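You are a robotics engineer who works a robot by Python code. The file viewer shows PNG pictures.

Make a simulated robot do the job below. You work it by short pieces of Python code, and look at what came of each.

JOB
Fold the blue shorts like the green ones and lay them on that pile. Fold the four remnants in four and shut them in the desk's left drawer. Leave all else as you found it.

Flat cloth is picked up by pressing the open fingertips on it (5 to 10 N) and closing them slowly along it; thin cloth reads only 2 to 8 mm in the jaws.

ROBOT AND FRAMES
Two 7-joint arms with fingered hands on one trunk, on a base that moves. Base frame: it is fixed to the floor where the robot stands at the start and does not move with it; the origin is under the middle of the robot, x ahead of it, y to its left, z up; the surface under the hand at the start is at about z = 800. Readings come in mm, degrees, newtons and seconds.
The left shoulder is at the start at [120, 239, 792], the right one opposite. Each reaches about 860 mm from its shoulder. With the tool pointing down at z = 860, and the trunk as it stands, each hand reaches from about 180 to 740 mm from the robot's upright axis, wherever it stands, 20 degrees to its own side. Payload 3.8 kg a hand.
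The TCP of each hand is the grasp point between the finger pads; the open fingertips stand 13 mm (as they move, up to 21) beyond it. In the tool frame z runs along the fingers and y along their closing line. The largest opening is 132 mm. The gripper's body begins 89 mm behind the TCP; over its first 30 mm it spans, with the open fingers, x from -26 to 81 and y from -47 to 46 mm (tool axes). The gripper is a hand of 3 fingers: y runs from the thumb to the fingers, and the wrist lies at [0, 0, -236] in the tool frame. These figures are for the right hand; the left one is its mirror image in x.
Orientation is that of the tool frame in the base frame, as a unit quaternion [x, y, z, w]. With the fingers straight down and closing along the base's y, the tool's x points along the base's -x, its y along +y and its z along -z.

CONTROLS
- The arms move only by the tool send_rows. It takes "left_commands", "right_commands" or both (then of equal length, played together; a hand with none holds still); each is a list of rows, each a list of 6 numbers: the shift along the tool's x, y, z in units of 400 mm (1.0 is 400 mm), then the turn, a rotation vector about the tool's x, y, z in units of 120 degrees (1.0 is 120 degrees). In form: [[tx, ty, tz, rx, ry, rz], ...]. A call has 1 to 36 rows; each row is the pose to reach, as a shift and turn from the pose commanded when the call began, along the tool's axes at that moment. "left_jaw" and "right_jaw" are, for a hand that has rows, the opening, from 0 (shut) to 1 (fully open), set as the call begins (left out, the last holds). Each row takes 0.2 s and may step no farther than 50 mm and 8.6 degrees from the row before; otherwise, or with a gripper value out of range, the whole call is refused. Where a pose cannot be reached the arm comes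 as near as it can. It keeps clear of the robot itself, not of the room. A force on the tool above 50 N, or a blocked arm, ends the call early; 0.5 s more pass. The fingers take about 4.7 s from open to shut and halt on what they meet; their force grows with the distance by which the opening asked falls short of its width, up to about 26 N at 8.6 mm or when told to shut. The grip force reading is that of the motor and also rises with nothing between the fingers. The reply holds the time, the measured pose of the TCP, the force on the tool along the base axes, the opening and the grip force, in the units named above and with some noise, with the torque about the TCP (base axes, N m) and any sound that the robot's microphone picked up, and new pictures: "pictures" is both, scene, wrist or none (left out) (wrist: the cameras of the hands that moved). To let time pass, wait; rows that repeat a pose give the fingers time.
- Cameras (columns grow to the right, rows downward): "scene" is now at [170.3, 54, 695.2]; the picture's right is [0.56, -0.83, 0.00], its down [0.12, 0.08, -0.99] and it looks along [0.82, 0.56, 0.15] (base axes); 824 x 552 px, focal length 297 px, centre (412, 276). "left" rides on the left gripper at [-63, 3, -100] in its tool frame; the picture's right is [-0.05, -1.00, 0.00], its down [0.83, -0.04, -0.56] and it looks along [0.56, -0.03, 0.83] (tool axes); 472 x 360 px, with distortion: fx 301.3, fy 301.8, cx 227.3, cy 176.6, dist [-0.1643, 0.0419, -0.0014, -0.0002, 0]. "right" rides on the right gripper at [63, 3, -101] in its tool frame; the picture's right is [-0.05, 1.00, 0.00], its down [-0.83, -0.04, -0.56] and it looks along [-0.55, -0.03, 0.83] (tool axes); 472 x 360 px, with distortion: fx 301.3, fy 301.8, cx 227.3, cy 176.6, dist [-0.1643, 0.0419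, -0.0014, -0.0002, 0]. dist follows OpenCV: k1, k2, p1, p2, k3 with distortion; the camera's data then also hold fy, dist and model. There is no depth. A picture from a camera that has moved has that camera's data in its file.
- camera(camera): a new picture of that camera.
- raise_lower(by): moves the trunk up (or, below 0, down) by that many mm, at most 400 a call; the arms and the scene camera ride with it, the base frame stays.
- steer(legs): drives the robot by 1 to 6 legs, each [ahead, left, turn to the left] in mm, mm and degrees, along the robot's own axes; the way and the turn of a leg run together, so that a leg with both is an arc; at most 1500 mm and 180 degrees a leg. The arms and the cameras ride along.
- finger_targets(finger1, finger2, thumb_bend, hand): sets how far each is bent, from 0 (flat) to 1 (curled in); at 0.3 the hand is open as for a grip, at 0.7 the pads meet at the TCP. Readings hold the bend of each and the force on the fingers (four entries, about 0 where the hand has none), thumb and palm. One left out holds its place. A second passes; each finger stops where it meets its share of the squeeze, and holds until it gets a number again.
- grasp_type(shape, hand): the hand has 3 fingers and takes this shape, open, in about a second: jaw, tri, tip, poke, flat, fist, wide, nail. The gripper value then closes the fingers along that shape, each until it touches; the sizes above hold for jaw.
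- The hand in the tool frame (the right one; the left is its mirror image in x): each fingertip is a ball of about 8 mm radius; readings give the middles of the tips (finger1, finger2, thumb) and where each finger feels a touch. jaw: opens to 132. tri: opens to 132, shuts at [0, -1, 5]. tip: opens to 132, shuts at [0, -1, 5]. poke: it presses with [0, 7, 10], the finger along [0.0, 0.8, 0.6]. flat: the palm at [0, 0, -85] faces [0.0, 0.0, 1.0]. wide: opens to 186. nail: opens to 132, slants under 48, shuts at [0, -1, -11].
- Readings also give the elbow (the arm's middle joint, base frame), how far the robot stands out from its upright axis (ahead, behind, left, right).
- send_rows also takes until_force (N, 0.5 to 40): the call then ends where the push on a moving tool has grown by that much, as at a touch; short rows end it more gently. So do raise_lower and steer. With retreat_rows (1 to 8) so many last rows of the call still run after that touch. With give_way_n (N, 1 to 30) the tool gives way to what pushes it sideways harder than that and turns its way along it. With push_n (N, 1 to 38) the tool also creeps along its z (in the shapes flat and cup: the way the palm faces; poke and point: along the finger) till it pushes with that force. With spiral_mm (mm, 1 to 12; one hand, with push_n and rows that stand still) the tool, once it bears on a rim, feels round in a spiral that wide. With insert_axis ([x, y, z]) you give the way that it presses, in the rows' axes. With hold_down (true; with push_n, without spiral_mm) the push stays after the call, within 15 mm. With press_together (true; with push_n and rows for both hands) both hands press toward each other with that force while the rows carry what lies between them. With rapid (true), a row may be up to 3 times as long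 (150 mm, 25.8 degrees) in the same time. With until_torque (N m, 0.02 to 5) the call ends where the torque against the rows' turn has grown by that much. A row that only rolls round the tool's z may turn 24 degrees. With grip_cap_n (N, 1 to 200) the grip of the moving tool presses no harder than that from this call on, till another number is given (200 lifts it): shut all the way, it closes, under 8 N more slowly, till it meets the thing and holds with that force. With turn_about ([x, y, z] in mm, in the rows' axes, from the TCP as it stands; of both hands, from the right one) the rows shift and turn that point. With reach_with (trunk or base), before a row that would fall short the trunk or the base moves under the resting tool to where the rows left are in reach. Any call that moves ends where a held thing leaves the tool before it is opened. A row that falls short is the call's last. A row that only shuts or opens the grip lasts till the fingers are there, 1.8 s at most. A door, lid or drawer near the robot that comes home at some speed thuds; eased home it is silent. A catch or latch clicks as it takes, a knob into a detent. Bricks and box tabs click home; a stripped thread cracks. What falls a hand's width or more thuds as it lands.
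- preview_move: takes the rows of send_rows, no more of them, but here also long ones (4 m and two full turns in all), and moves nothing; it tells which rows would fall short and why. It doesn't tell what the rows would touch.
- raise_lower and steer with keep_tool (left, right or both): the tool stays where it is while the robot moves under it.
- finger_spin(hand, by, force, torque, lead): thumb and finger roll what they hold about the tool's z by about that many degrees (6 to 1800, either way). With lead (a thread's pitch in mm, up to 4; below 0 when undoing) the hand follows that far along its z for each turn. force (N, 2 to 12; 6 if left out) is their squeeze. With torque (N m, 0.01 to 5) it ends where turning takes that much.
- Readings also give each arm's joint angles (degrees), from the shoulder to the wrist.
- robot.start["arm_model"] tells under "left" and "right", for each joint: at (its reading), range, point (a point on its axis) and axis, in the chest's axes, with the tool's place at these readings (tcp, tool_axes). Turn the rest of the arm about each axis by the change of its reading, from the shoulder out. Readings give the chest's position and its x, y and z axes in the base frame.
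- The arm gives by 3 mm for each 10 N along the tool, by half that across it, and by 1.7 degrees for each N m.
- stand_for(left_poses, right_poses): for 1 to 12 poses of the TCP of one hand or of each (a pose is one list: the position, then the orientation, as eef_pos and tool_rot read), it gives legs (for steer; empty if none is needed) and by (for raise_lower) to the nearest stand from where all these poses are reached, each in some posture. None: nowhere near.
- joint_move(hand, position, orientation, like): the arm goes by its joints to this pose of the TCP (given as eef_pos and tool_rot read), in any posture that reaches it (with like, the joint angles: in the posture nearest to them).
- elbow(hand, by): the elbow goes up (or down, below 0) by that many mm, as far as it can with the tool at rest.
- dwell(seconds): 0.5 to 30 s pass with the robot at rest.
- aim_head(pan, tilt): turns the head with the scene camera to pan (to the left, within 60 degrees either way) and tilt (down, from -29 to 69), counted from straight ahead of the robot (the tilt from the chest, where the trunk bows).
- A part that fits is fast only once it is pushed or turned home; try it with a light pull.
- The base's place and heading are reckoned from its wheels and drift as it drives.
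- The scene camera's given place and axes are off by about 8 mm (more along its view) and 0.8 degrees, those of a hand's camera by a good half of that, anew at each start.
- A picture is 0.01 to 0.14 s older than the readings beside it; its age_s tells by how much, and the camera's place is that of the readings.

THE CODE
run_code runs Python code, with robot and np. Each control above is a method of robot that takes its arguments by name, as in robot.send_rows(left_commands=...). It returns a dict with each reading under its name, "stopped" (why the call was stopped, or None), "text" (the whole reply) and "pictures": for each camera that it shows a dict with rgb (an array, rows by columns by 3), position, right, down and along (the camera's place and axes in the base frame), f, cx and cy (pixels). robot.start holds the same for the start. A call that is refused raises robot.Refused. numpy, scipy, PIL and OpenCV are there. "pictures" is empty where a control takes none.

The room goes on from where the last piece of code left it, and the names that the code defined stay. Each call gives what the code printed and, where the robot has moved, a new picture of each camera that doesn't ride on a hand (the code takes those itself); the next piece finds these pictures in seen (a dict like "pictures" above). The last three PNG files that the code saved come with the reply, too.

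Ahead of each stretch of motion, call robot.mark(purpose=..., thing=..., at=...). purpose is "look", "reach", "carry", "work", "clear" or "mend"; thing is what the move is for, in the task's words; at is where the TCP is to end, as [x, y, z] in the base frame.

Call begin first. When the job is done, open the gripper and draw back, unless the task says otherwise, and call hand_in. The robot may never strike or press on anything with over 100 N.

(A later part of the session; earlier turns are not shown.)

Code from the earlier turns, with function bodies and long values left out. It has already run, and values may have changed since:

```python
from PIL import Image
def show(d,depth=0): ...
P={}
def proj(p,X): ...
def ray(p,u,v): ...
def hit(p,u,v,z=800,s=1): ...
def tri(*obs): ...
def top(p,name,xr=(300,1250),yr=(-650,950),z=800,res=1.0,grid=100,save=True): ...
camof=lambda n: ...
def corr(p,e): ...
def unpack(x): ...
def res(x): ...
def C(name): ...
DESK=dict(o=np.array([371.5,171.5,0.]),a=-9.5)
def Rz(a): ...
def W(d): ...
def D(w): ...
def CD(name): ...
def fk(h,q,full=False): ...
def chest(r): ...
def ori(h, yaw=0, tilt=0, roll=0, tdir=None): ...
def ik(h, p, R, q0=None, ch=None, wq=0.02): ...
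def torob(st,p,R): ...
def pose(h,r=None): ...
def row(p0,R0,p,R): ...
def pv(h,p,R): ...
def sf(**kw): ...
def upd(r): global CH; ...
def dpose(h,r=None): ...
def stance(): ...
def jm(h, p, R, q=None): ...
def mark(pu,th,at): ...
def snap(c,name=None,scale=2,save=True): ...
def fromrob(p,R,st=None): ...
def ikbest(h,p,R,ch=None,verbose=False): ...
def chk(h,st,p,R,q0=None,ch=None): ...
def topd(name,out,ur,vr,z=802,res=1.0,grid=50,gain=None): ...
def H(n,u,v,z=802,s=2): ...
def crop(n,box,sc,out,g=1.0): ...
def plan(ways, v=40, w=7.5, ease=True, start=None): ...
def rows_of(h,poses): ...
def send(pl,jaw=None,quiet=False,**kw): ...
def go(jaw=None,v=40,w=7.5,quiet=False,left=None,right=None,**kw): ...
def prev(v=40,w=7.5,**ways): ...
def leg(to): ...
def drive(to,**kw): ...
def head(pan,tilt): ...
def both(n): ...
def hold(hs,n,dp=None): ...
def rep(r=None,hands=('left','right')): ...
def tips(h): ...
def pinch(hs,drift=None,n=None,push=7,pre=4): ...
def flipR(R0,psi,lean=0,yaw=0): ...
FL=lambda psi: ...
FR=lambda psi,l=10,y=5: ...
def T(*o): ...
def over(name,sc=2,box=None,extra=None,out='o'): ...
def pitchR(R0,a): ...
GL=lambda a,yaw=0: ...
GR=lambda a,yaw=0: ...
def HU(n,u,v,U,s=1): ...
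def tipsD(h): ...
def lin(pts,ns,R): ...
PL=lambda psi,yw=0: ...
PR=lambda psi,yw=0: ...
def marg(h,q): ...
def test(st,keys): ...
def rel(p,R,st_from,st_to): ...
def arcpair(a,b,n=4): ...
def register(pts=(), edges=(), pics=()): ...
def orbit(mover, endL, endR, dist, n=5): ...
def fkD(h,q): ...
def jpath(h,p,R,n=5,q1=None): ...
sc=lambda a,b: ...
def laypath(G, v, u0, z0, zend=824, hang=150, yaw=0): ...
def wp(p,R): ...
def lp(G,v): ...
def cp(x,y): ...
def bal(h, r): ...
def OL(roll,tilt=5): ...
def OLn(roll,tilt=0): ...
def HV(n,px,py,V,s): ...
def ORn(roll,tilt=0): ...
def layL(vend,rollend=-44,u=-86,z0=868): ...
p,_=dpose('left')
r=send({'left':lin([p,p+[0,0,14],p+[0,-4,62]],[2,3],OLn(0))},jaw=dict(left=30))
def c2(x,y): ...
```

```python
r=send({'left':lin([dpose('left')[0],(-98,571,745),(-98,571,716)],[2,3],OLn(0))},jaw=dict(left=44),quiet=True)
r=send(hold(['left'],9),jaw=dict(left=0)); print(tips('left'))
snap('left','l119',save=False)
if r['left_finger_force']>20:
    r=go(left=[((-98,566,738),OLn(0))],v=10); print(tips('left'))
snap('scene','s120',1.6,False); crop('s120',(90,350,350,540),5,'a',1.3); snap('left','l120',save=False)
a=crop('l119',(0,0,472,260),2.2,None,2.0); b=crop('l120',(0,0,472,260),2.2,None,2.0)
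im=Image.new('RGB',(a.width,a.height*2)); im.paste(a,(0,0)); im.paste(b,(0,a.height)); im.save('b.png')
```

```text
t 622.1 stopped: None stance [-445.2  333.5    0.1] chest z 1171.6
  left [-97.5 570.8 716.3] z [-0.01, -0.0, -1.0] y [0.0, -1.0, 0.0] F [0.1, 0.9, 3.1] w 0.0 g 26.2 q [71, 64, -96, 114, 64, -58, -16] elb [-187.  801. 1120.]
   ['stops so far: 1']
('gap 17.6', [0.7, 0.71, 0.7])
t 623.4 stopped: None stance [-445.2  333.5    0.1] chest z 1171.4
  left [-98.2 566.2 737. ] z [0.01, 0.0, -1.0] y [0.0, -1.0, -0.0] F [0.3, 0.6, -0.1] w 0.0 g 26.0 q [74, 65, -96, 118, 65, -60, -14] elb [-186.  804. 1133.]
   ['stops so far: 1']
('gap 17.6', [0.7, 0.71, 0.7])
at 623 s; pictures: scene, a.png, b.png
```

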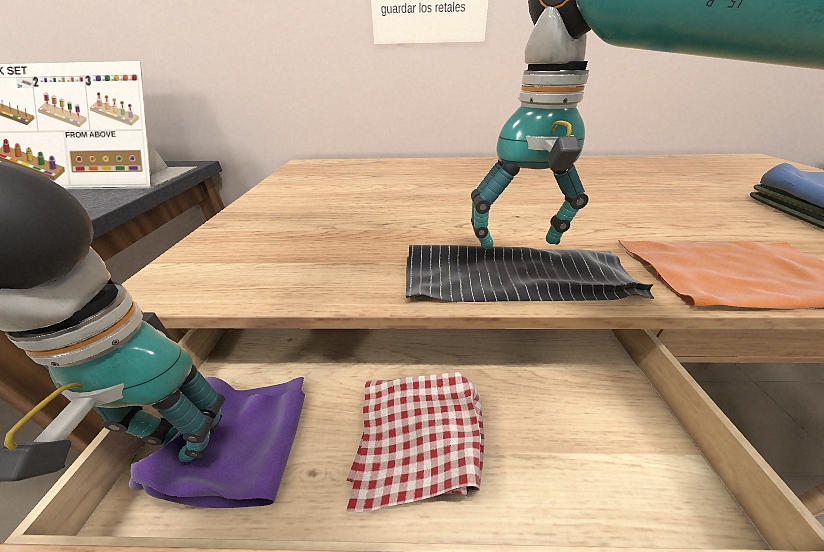

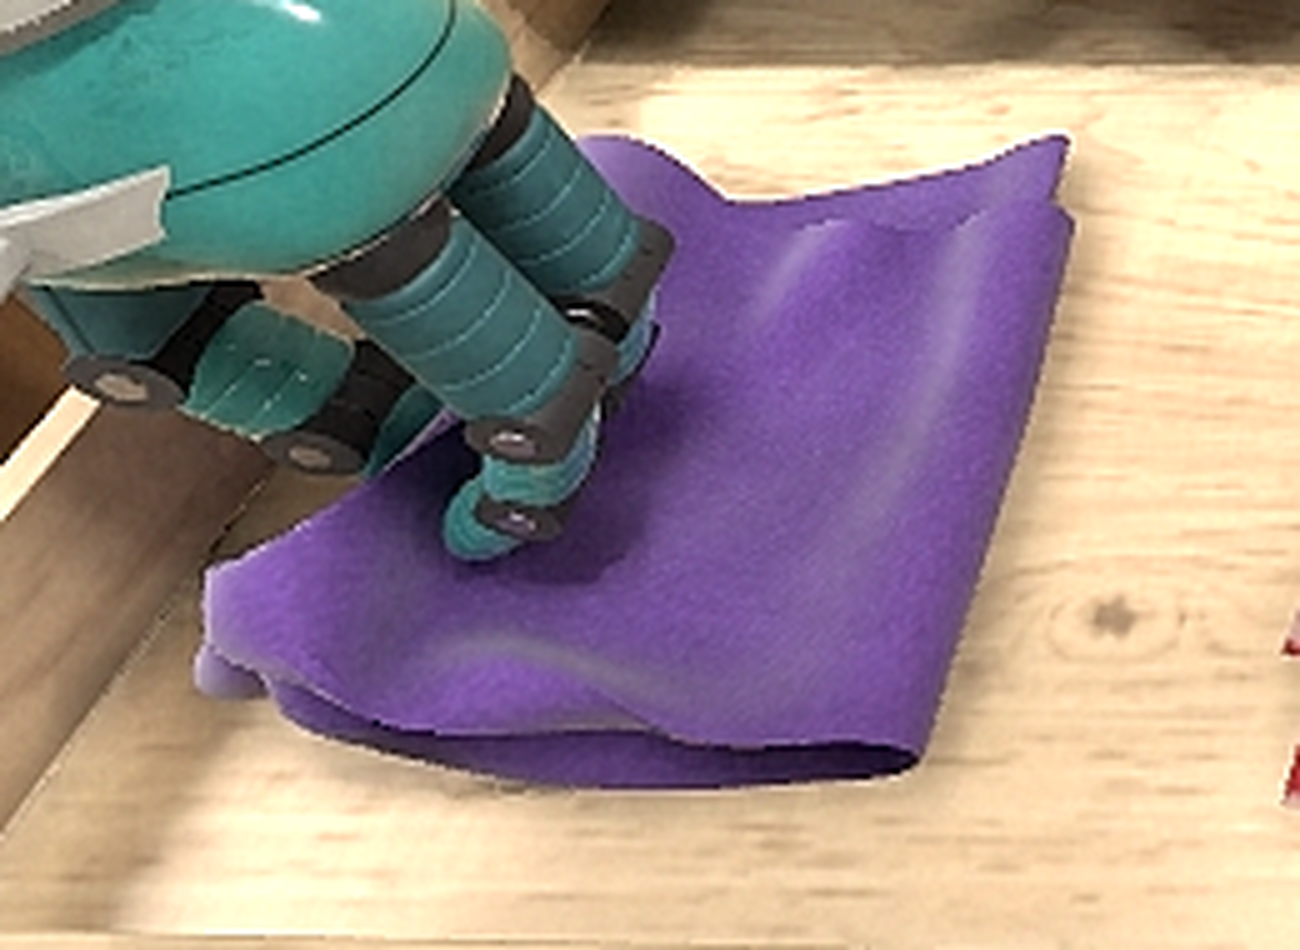

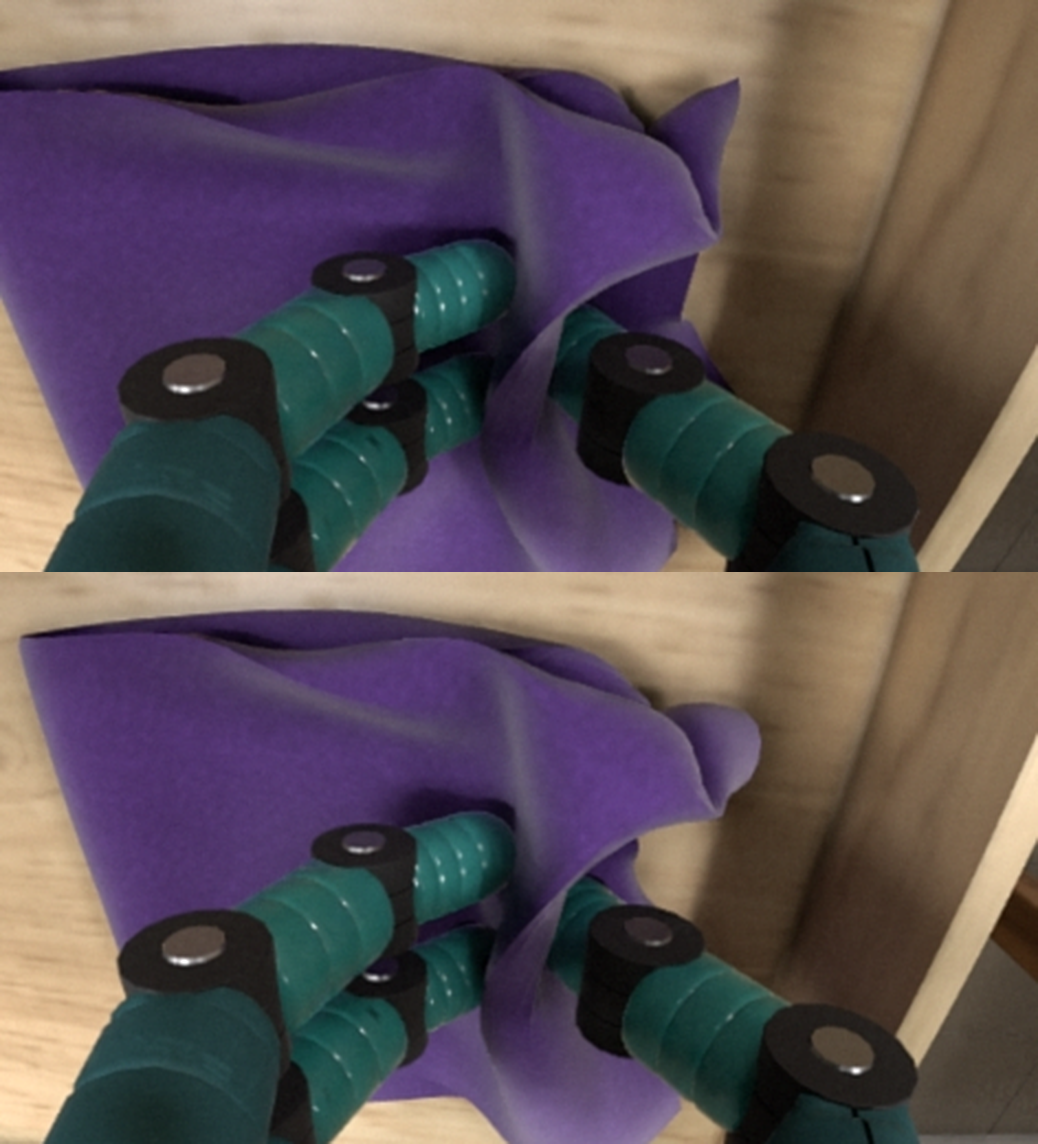

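```python
print(dpose('left')); print(dpose('right')); print(stance())
snap('scene','s121',1.6,True)
snap('left','l121',2,True)
```

```text
(array([-98.2, 566.2, 737. ]), Rotation.from_matrix(array([[ 1.,  0.,  0.],
                            [ 0., -1.,  0.],
                            [ 0., -0., -1.]])))
(array([ 99.7, 197.9, 858.3]), Rotation.from_matrix(array([[-1., -0.,  0.],
                            [-0.,  1.,  0.],
                            [-0.,  0., -1.]])))
(np.float64(-445.16662288600855), np.float64(333.508573529781), np.float64(0.09138426616722484))
at 623 s; pictures: s121.png, l121.png
```

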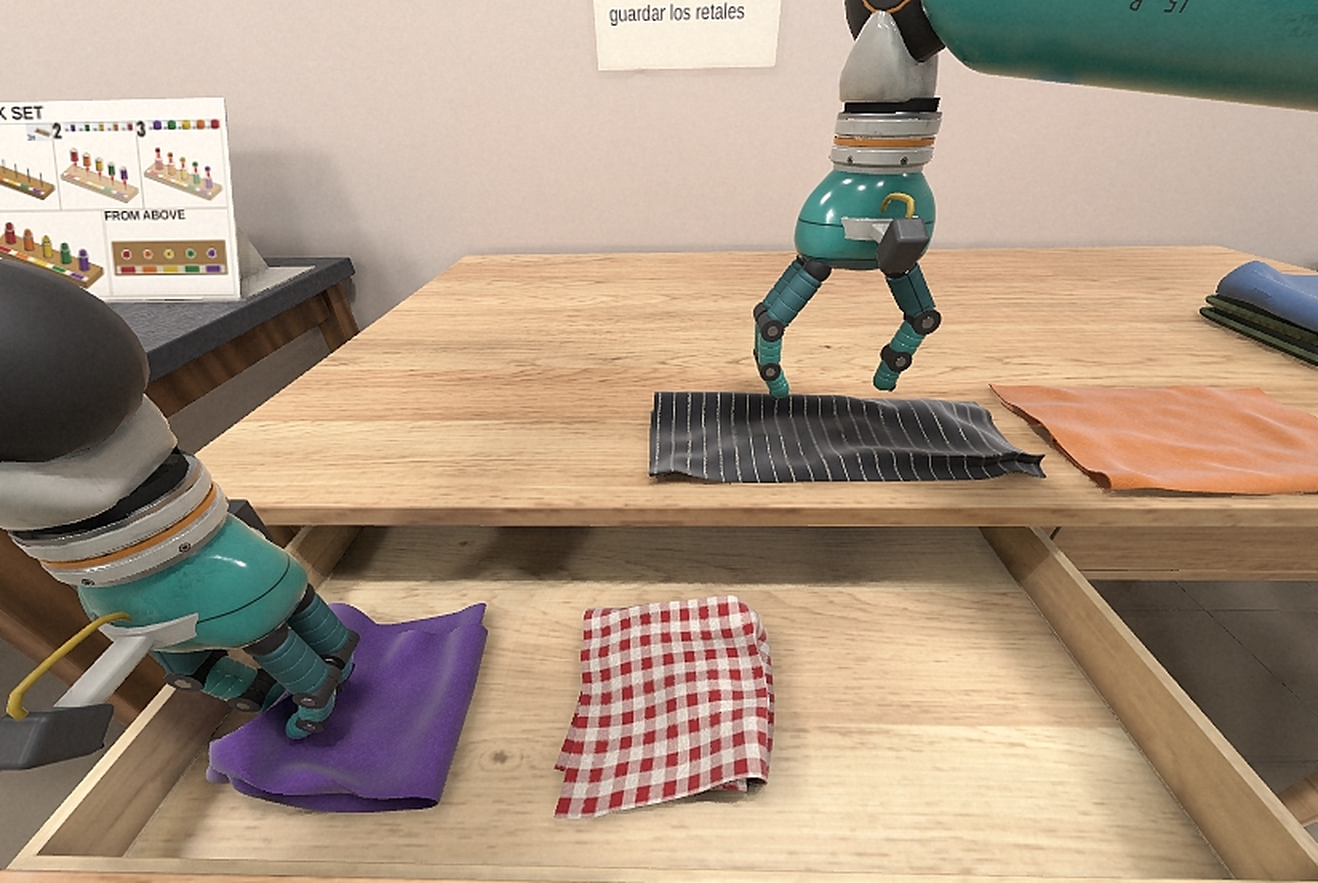

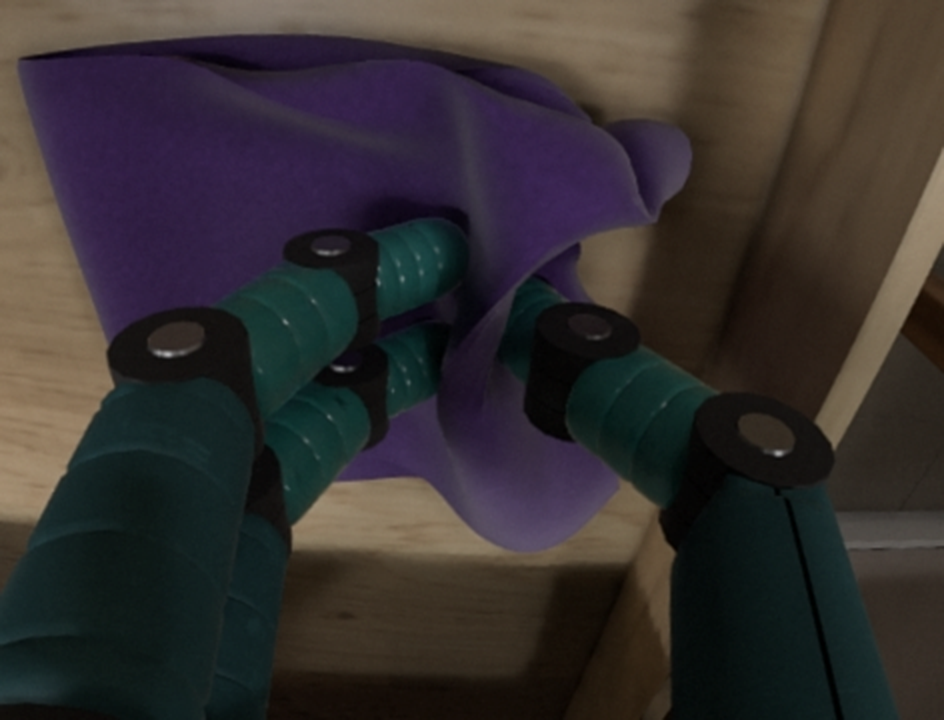

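```python
crop('s121',(100,350,330,530),5,'c1',1.3)
crop('l121',(160,0,400,300),3.2,'c2',2.2)
print([k for k in P.keys()][-20:])
print(tipsD('left'))
```

```text
['l111', 'l112', 's113', 'l113', 's114', 'l114', 'r114', 's115', 'l115', 's116', 'l116', 's117', 'l117', 's118', 'l118', 'l119', 's120', 'l120', 's121', 'l121']
[[-110.5  560.1  731. ]
 [ -86.6  561.9  729.5]
 [ -97.9  578.5  732.3]]
at 623 s; pictures: c1.png, c2.png
```

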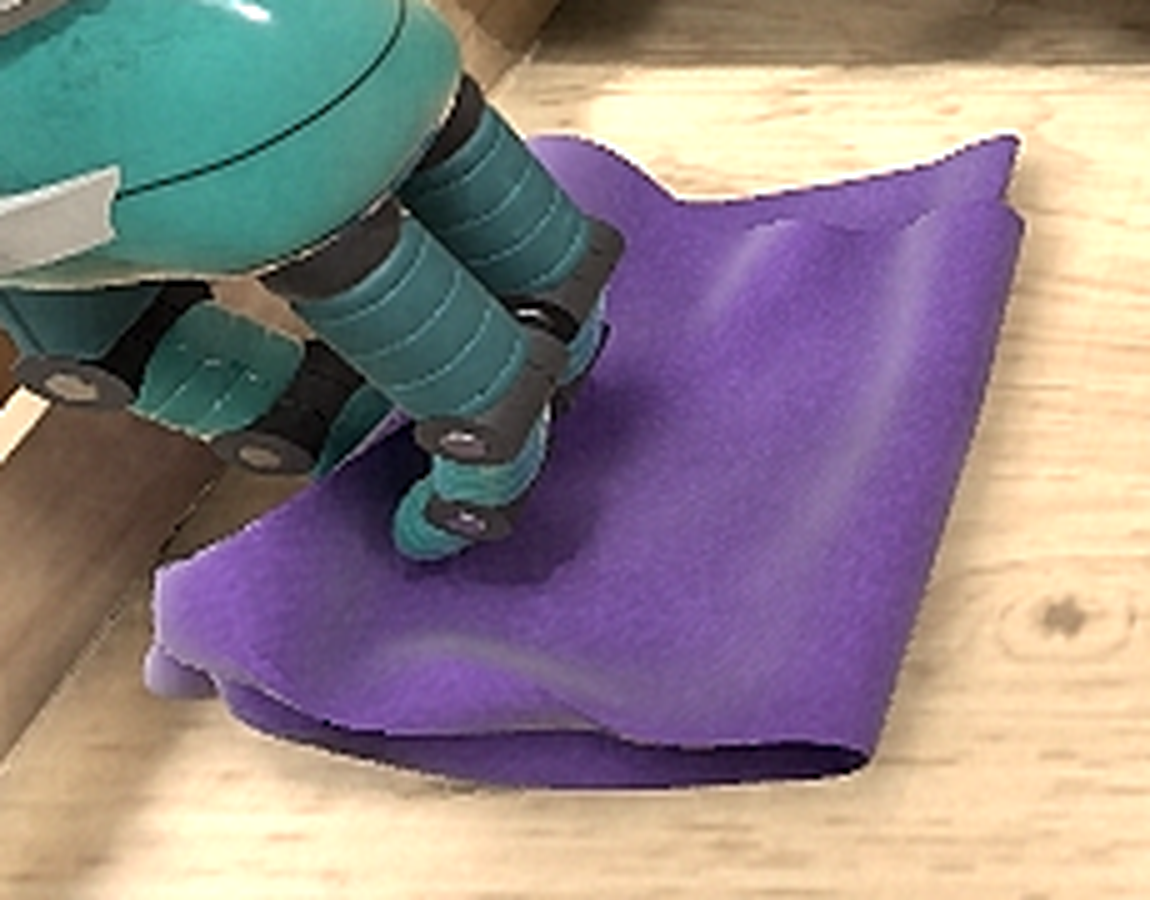

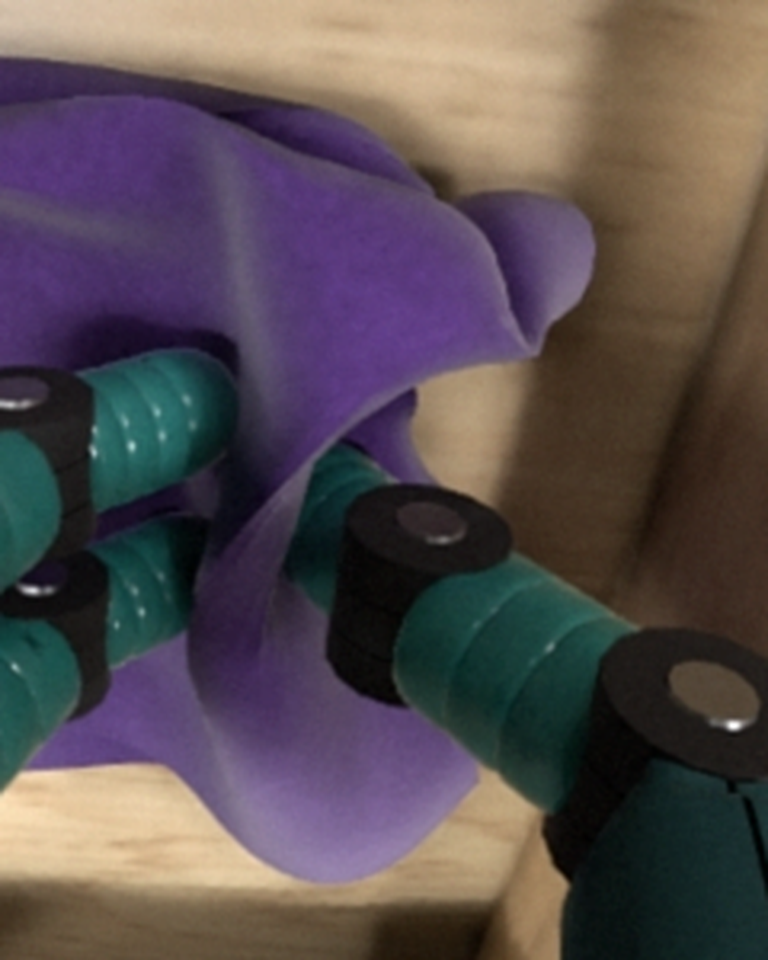

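```python
ims=[crop(n,(0,0,472,300),1.5,None,2.0) for n in ['l115','l116','l117','l118','l119','l120']]
W,Hh=ims[0].size
M=Image.new('RGB',(W*2,Hh*3))
for i,im in enumerate(ims): M.paste(im,((i%2)*W,(i//2)*Hh))
M.save('m1.png')
ims=[crop(n,(100,350,330,530),3,None,1.3) for n in ['s114','s115','s116','s117','s118','s120']]
W,Hh=ims[0].size
M=Image.new('RGB',(W*2,Hh*3))
for i,im in enumerate(ims): M.paste(im,((i%2)*W,(i//2)*Hh))
M.save('m2.png')
```

```text
at 623 s; pictures: m1.png, m2.png
```

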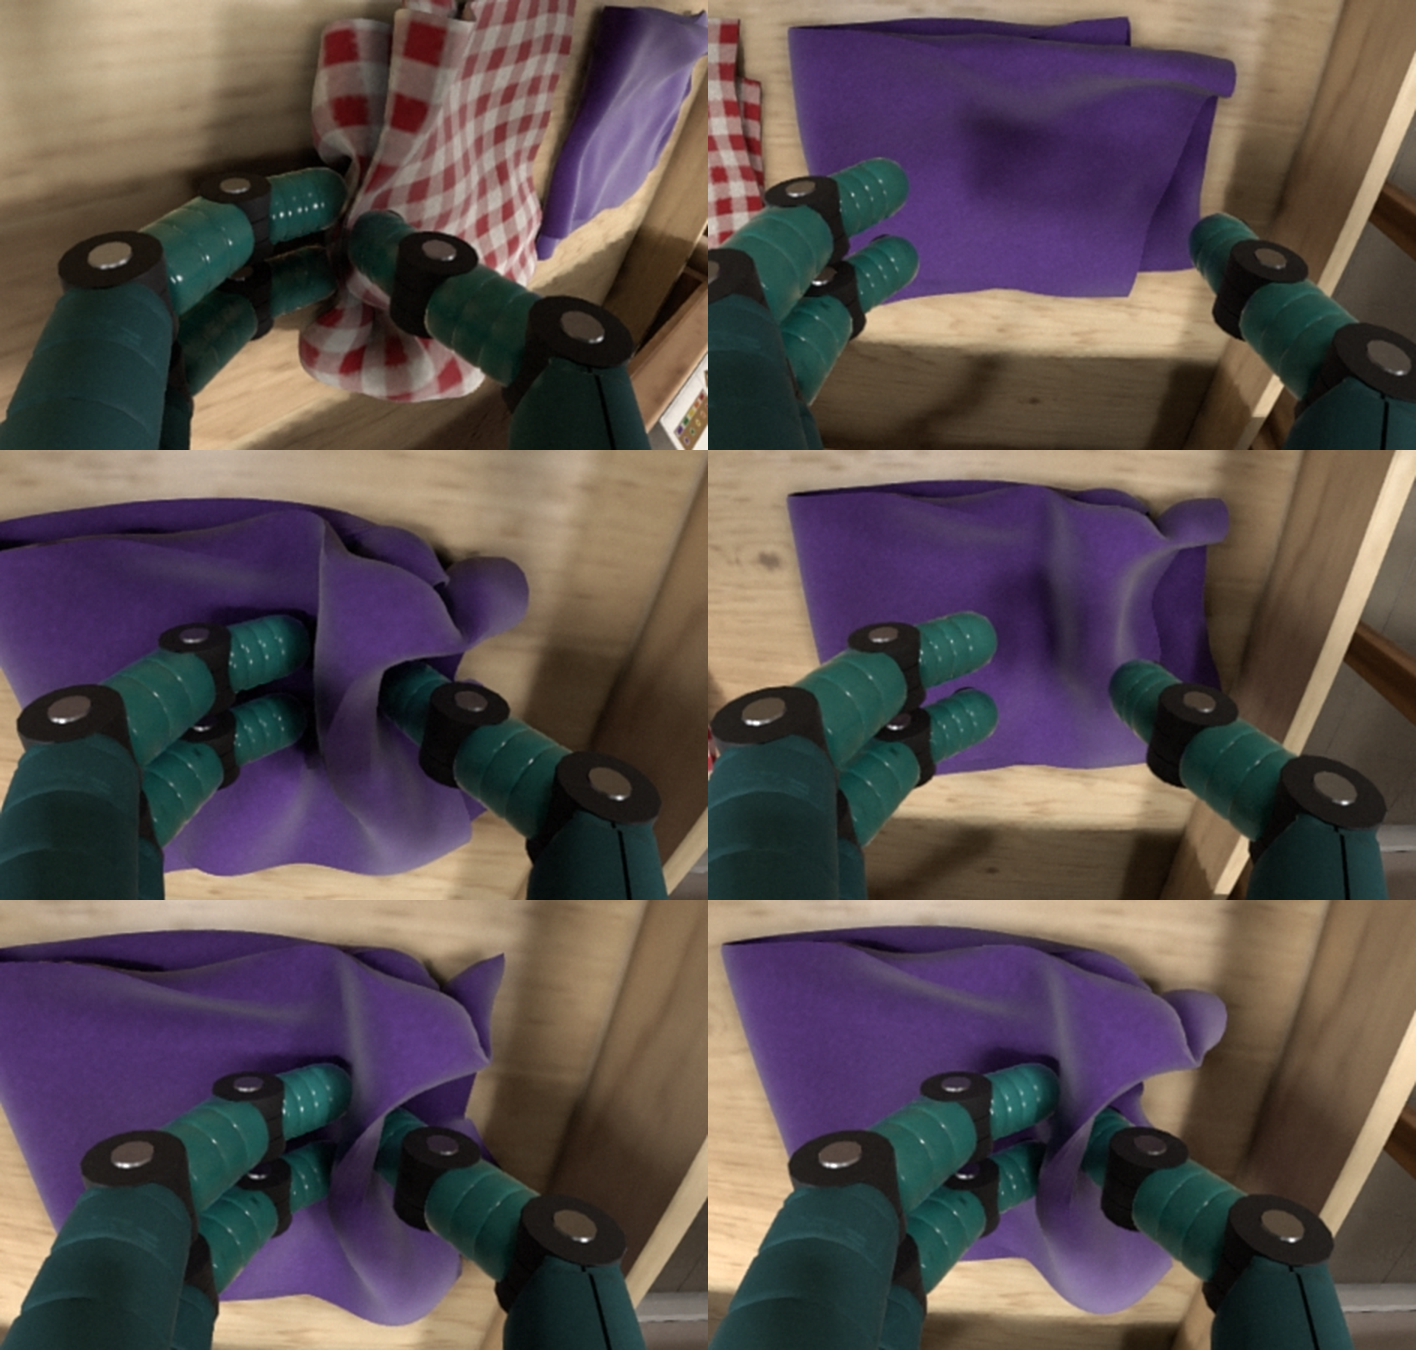

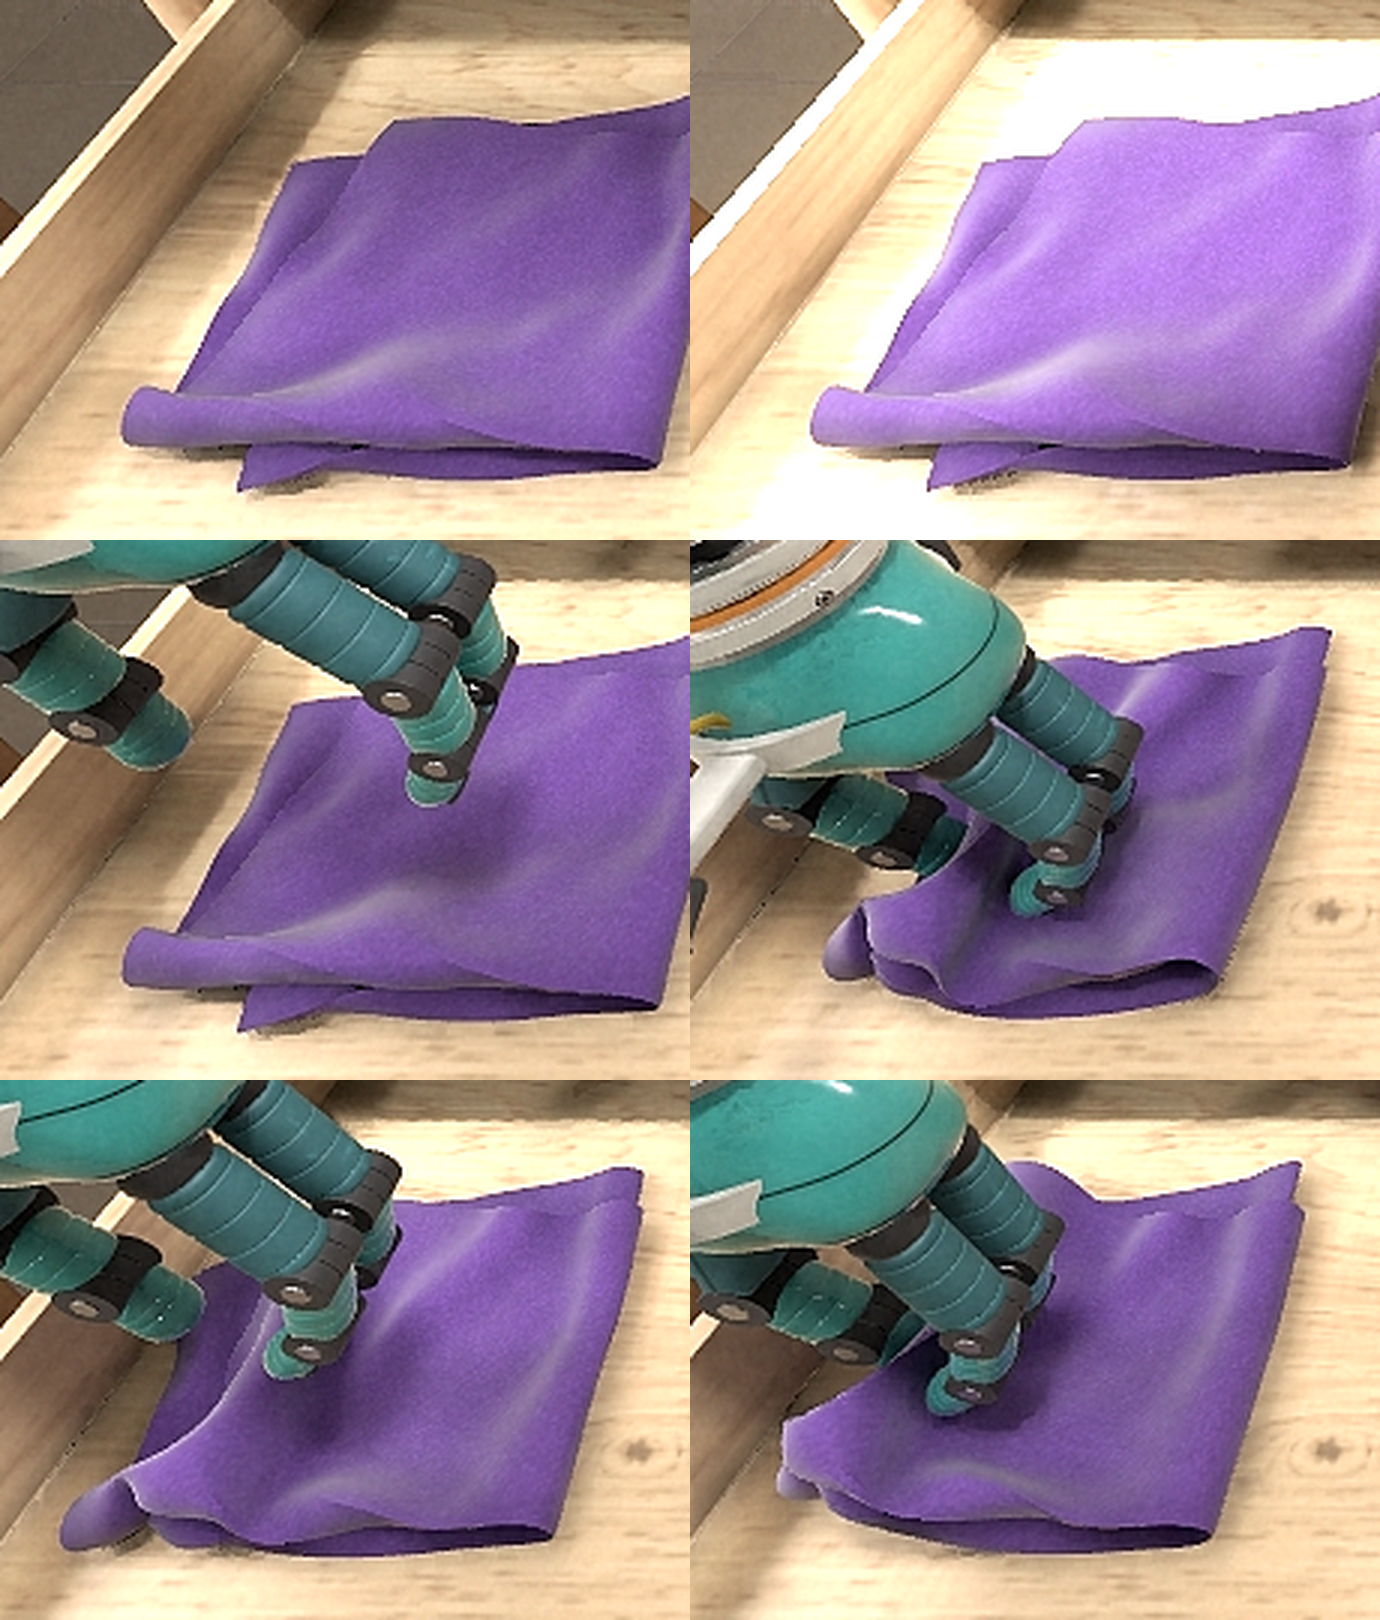

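```python
mark('mend','purple remnant',(-98,548,772))
r=go(left=[(np.array([-98,548,772.]),OLn(0))],v=12)
snap('scene','s122',1.6,False); snap('left','l122',2,False)
crop('s122',(100,330,330,530),4.5,'c1',1.3)
crop('l122',(0,0,472,360),2.2,'c2',2.2)
```

```text
Traceback (most recent call last):
  File "code202", line 1, in <module>
    mark('mend','purple remnant',(-98,548,772))
    ~~~~^^^^^^^^^^^^^^^^^^^^^^^^^^^^^^^^^^^^^^^
  File "code11", line 23, in mark
    def mark(pu,th,at): robot.mark(purpose=pu,thing=th,at=[float(round(x)) for x in W(at)])
                                                                                    ~^^^^
TypeError: 'int' object is not callable
at 623 s; pictures: none, as the robot has not moved
```

```python
def W(d): return Rz(DESK['a']).apply(np.asarray(d,float))+DESK['o']
mark('mend','purple remnant',(-98,548,772))
r=go(left=[(np.array([-98,548,772.]),OLn(0))],v=12)
snap('scene','s122',1.6,False); snap('left','l122',2,False)
crop('s122',(100,330,330,530),4.5,'c1',1.3)
crop('l122',(0,0,472,360),2.2,'c2',2.2)
```

```text
t 625.0 stopped: None stance [-445.2  333.5    0.1] chest z 1171.4
  left [-97.6 547.6 772.4] z [-0.0, -0.0, -1.0] y [0.0, -1.0, 0.0] F [-0.1, 0.4, -0.3] w 0.0 g 26.3 q [78, 65, -94, 121, 70, -64, -12] elb [-179.  799. 1149.]
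   ['stops so far: 1']
at 625 s; pictures: scene, c1.png, c2.png
```

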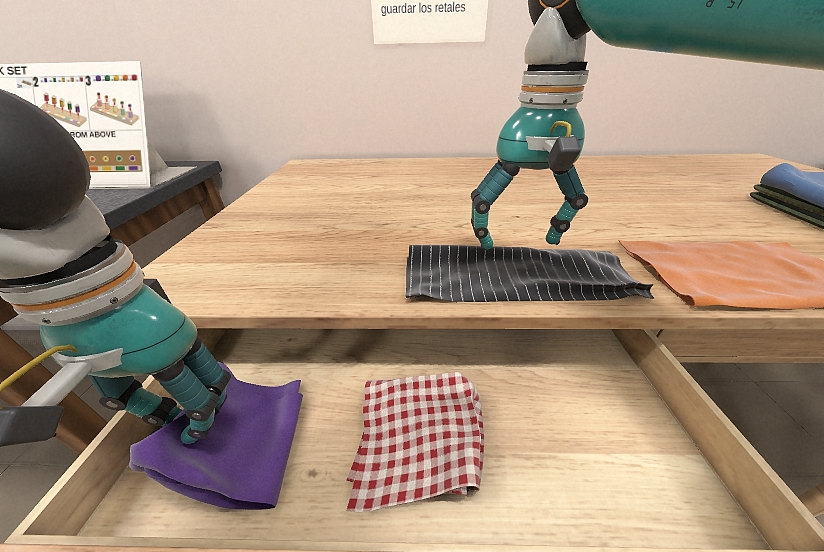

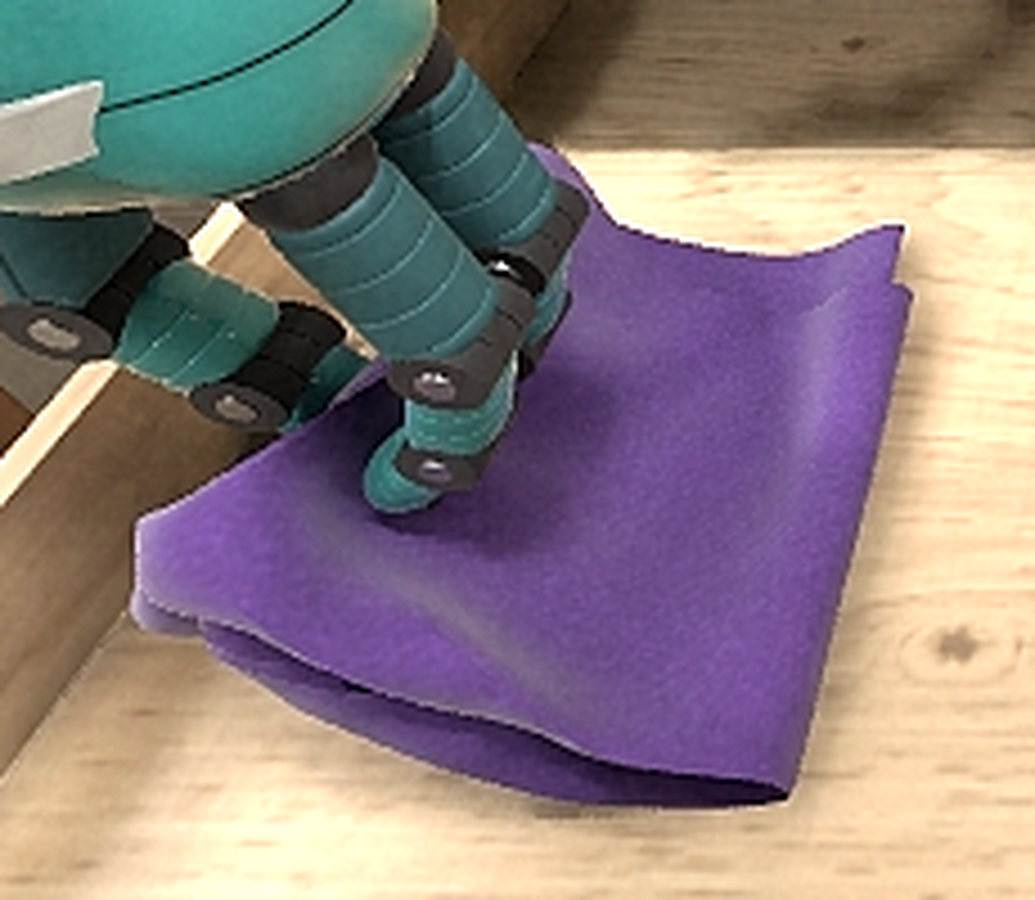

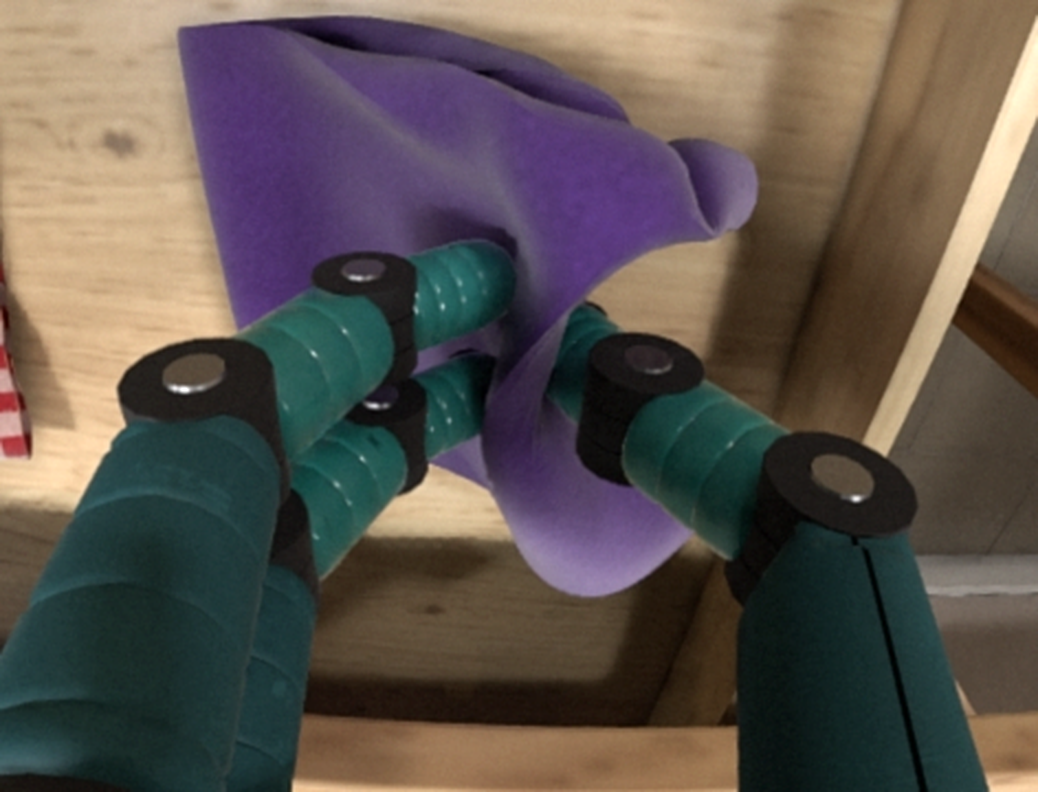

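```python
def h(n,x,y,z,s): return np.round(H(n,x,y,z,s)[:2],0)
# l116 at 1.5x, offset 708
for nm,(x,y,z) in dict(foldnear=(790,30,705),upnear=(1233,70,712),lownear=(1130,18,700),L4far=(1130,296,708),L3far=(1198,270,702),foldfar=(885,300,705)).items():
    print(nm,h('l116',x-708,y,z,1.5))
topd('s114','t1',(-200,60),(400,680),z=705,res=0.3)
topd('l116','t2',(-200,60),(400,680),z=705,res=0.3)
print([k for k in P.keys() if k[1:].isdigit() and 95<=int(k[1:])<=114])
```

```text
foldnear [-140.  423.]
upnear [-132.  598.]
lownear [-146.  557.]
L4far [-17. 574.]
L3far [-31. 609.]
foldfar [ -5. 444.]
['s95', 's96', 'l96', 's97', 'l97', 's98', 'l98', 'r98', 's99', 'l99', 'r99', 's100', 'r100', 's101', 'r101', 's102', 'l102', 'r102', 's103', 's104', 'l104', 'r104', 's105', 's106', 'l106', 's107', 'l107', 's108', 'l108', 's109', 'l109', 'l110', 's111', 'l111', 'l112', 's113', 'l113', 's114', 'l114', 'r114']
at 625 s; pictures: t1.png, t2.png
```

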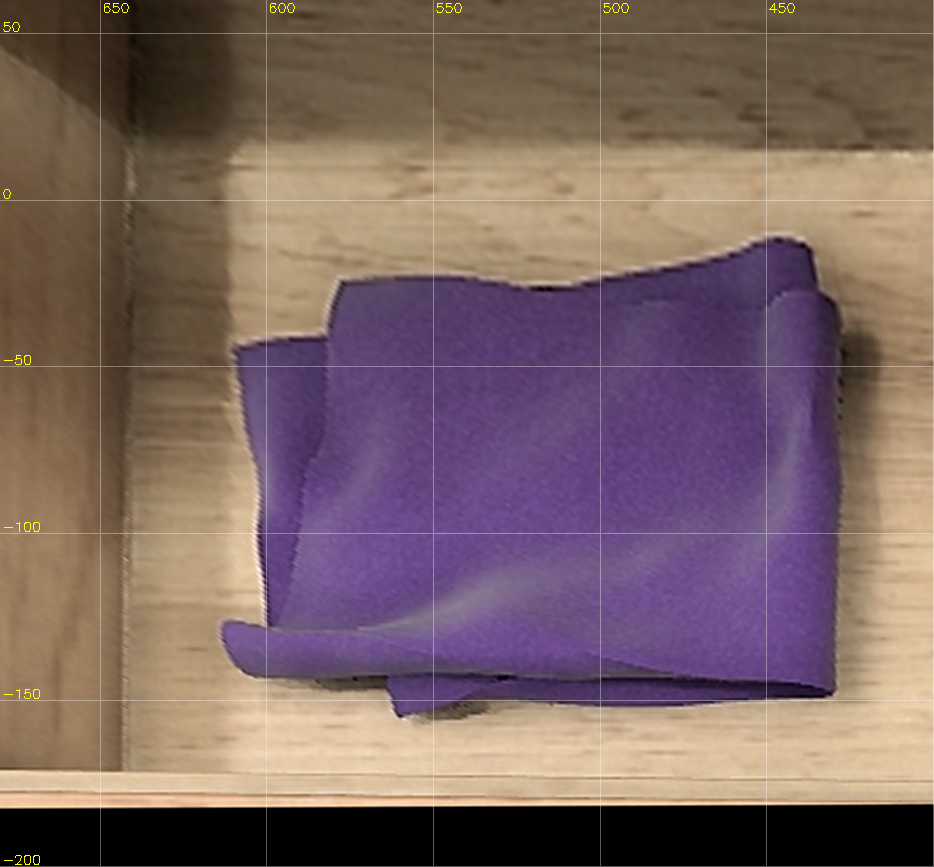

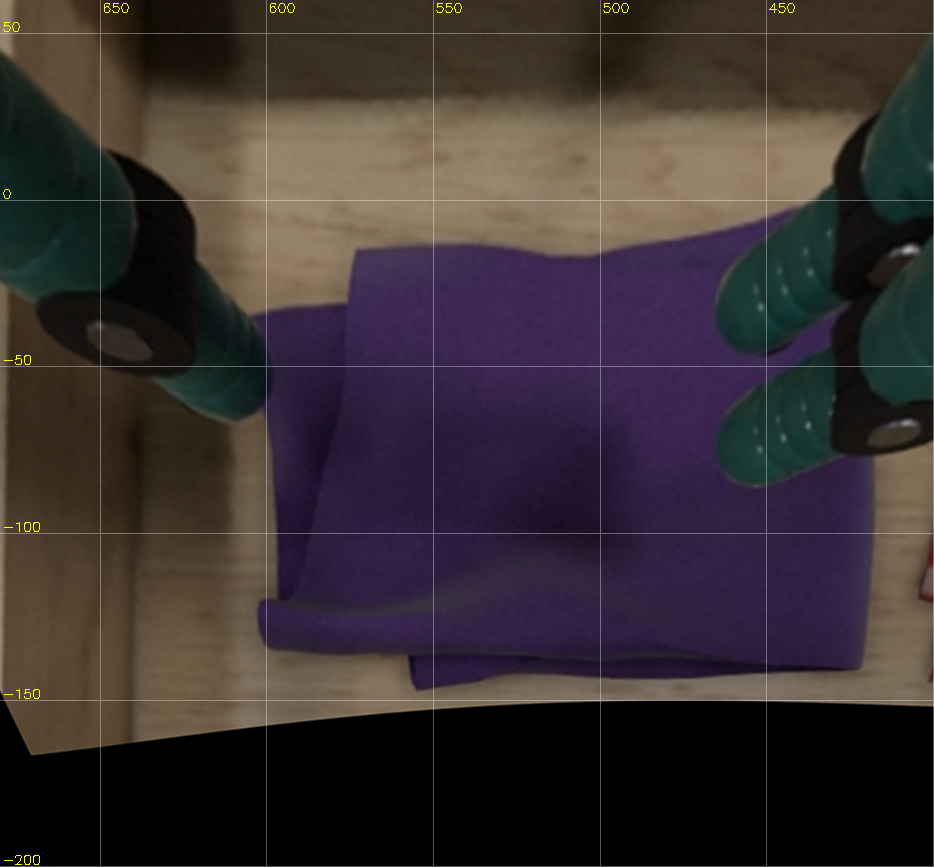

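```python
mark('mend','purple remnant',(-98,564,716))
r=go(left=[(np.array([-98,560,750.]),OLn(0)),(np.array([-98,564,724.]),OLn(0))],v=14,quiet=True)
r=send(hold(['left'],4),push_n=3)
r=send(hold(['left'],9,dict(left=[0,-3,0])),jaw=dict(left=60),push_n=3)
print(tipsD('left'))
snap('scene','s123',1.6,False); snap('left','l123',2,False)
crop('s123',(100,330,330,530),4.5,'c1',1.3)
crop('l123',(0,0,472,360),2.2,'c2',2.2)
```

```text
t 627.6 stopped: None stance [-445.2  333.5    0.1] chest z 1171.5
  left [-98.1 564.3 721.9] z [0.0, 0.0, -1.0] y [0.0, -1.0, -0.0] F [0.5, 0.2, 1.9] w 0.0 g 25.7 q [72, 63, -96, 116, 64, -59, -14] elb [-185.  800. 1121.]
   ['stops so far: 1']
t 630.3 stopped: None stance [-445.2  333.5    0.1] chest z 1171.4
  left [-98.4 561.2 713.4] z [0.0, 0.0, -1.0] y [0.0, -1.0, -0.0] F [0.2, 0.5, 0.3] w 60.2 g 0.0 q [71, 62, -96, 115, 63, -59, -13] elb [-184.  796. 1114.]
   ['stops so far: 1']
[[-109.9  523.2  708.1]
 [ -85.4  523.   708.7]
 [ -98.1  601.3  709.6]]
at 630 s; pictures: scene, c1.png, c2.png
```

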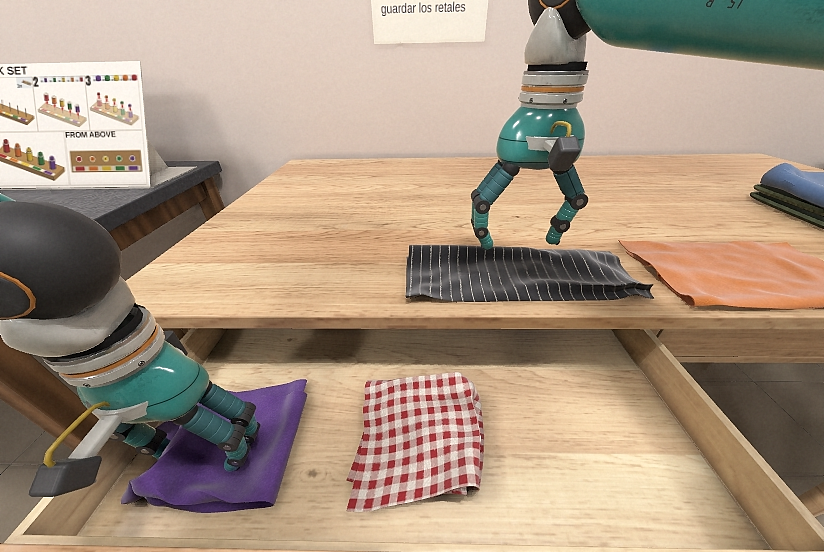

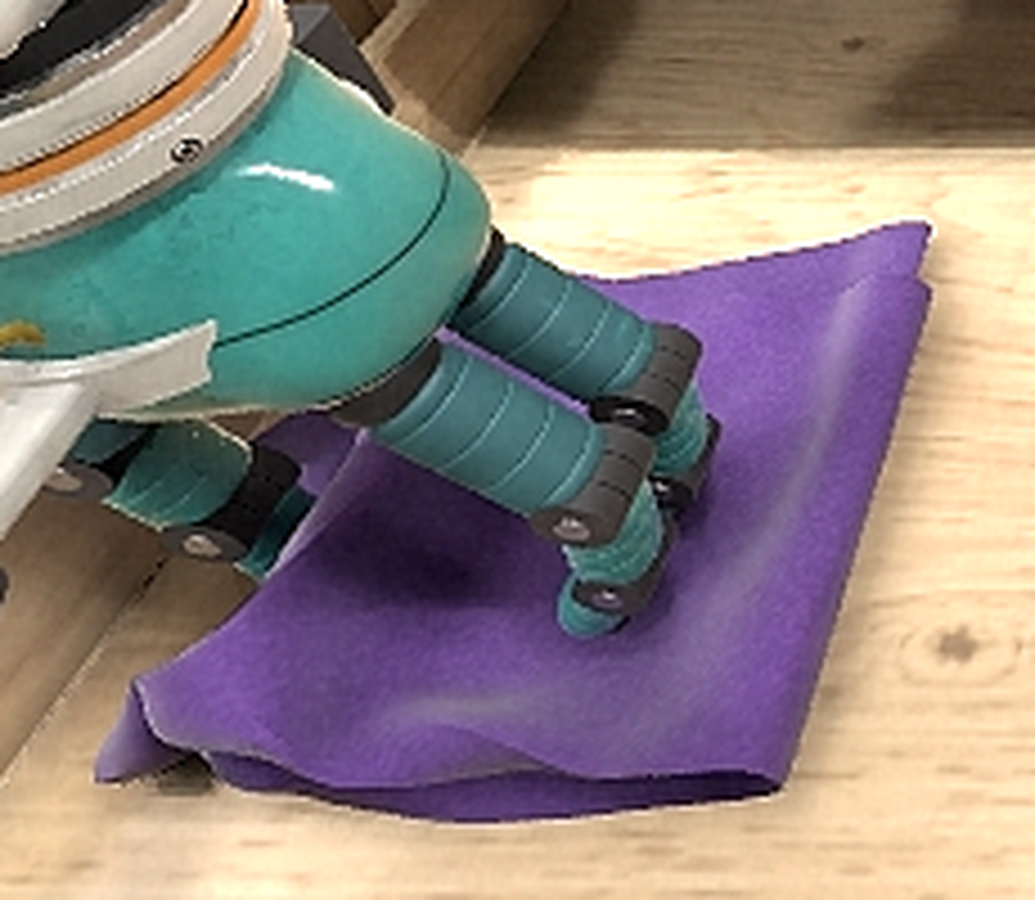

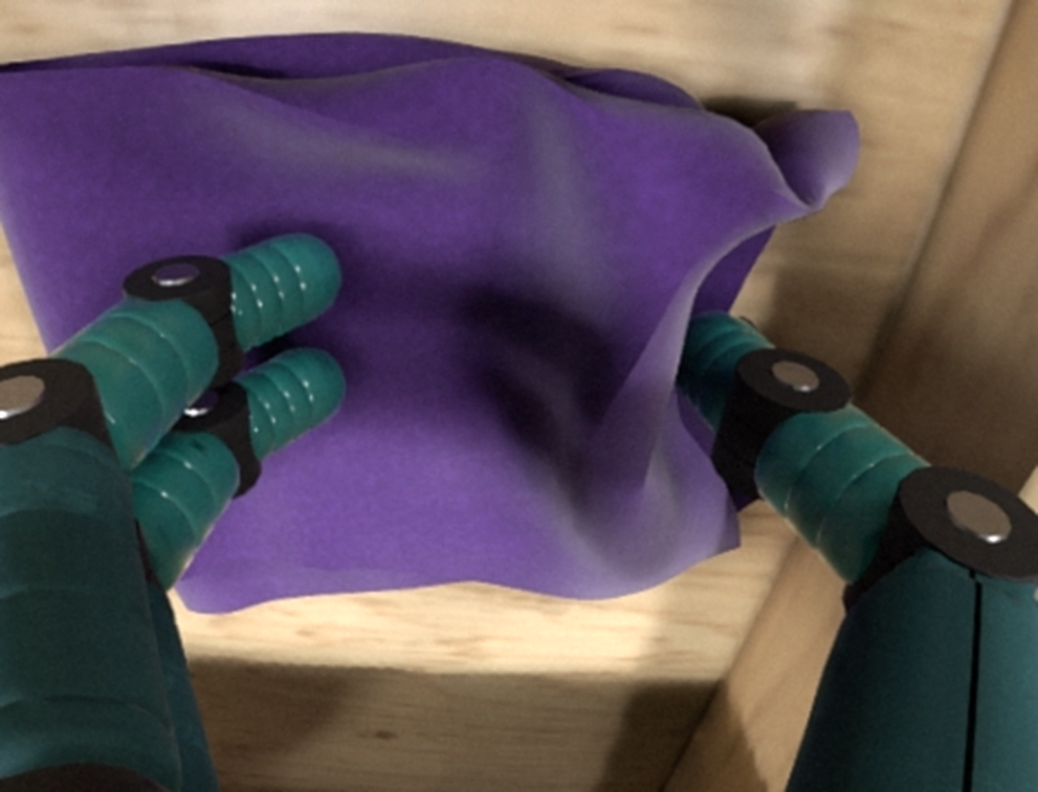

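```python
mark('clear','purple remnant',(-98,566,800))
r=go(left=[(np.array([-98,565,722.]),OLn(0)),(np.array([-98,570,745.]),OLn(0)),(np.array([-98,566,800.]),OLn(0))],v=16)
snap('scene','s124',1.6,False); snap('left','l124',2,False)
crop('s124',(100,330,330,530),4.5,'c1',1.3)
crop('l124',(0,0,472,360),2.2,'c2',2.2)
topd('l124','t2',(-200,60),(400,680),z=705,res=0.3)
```

```text
t 632.2 stopped: None stance [-445.2  333.5    0.1] chest z 1171.4
  left [-98.  566.3 800.8] z [-0.0, -0.0, -1.0] y [0.0, -1.0, 0.0] F [-0.2, 0.6, 0.1] w 60.2 g 0.1 q [79, 71, -92, 124, 73, -66, -16] elb [-195.  816. 1168.]
   ['stops so far: 1']
at 632 s; pictures: scene, c1.png, c2.png, t2.png
```

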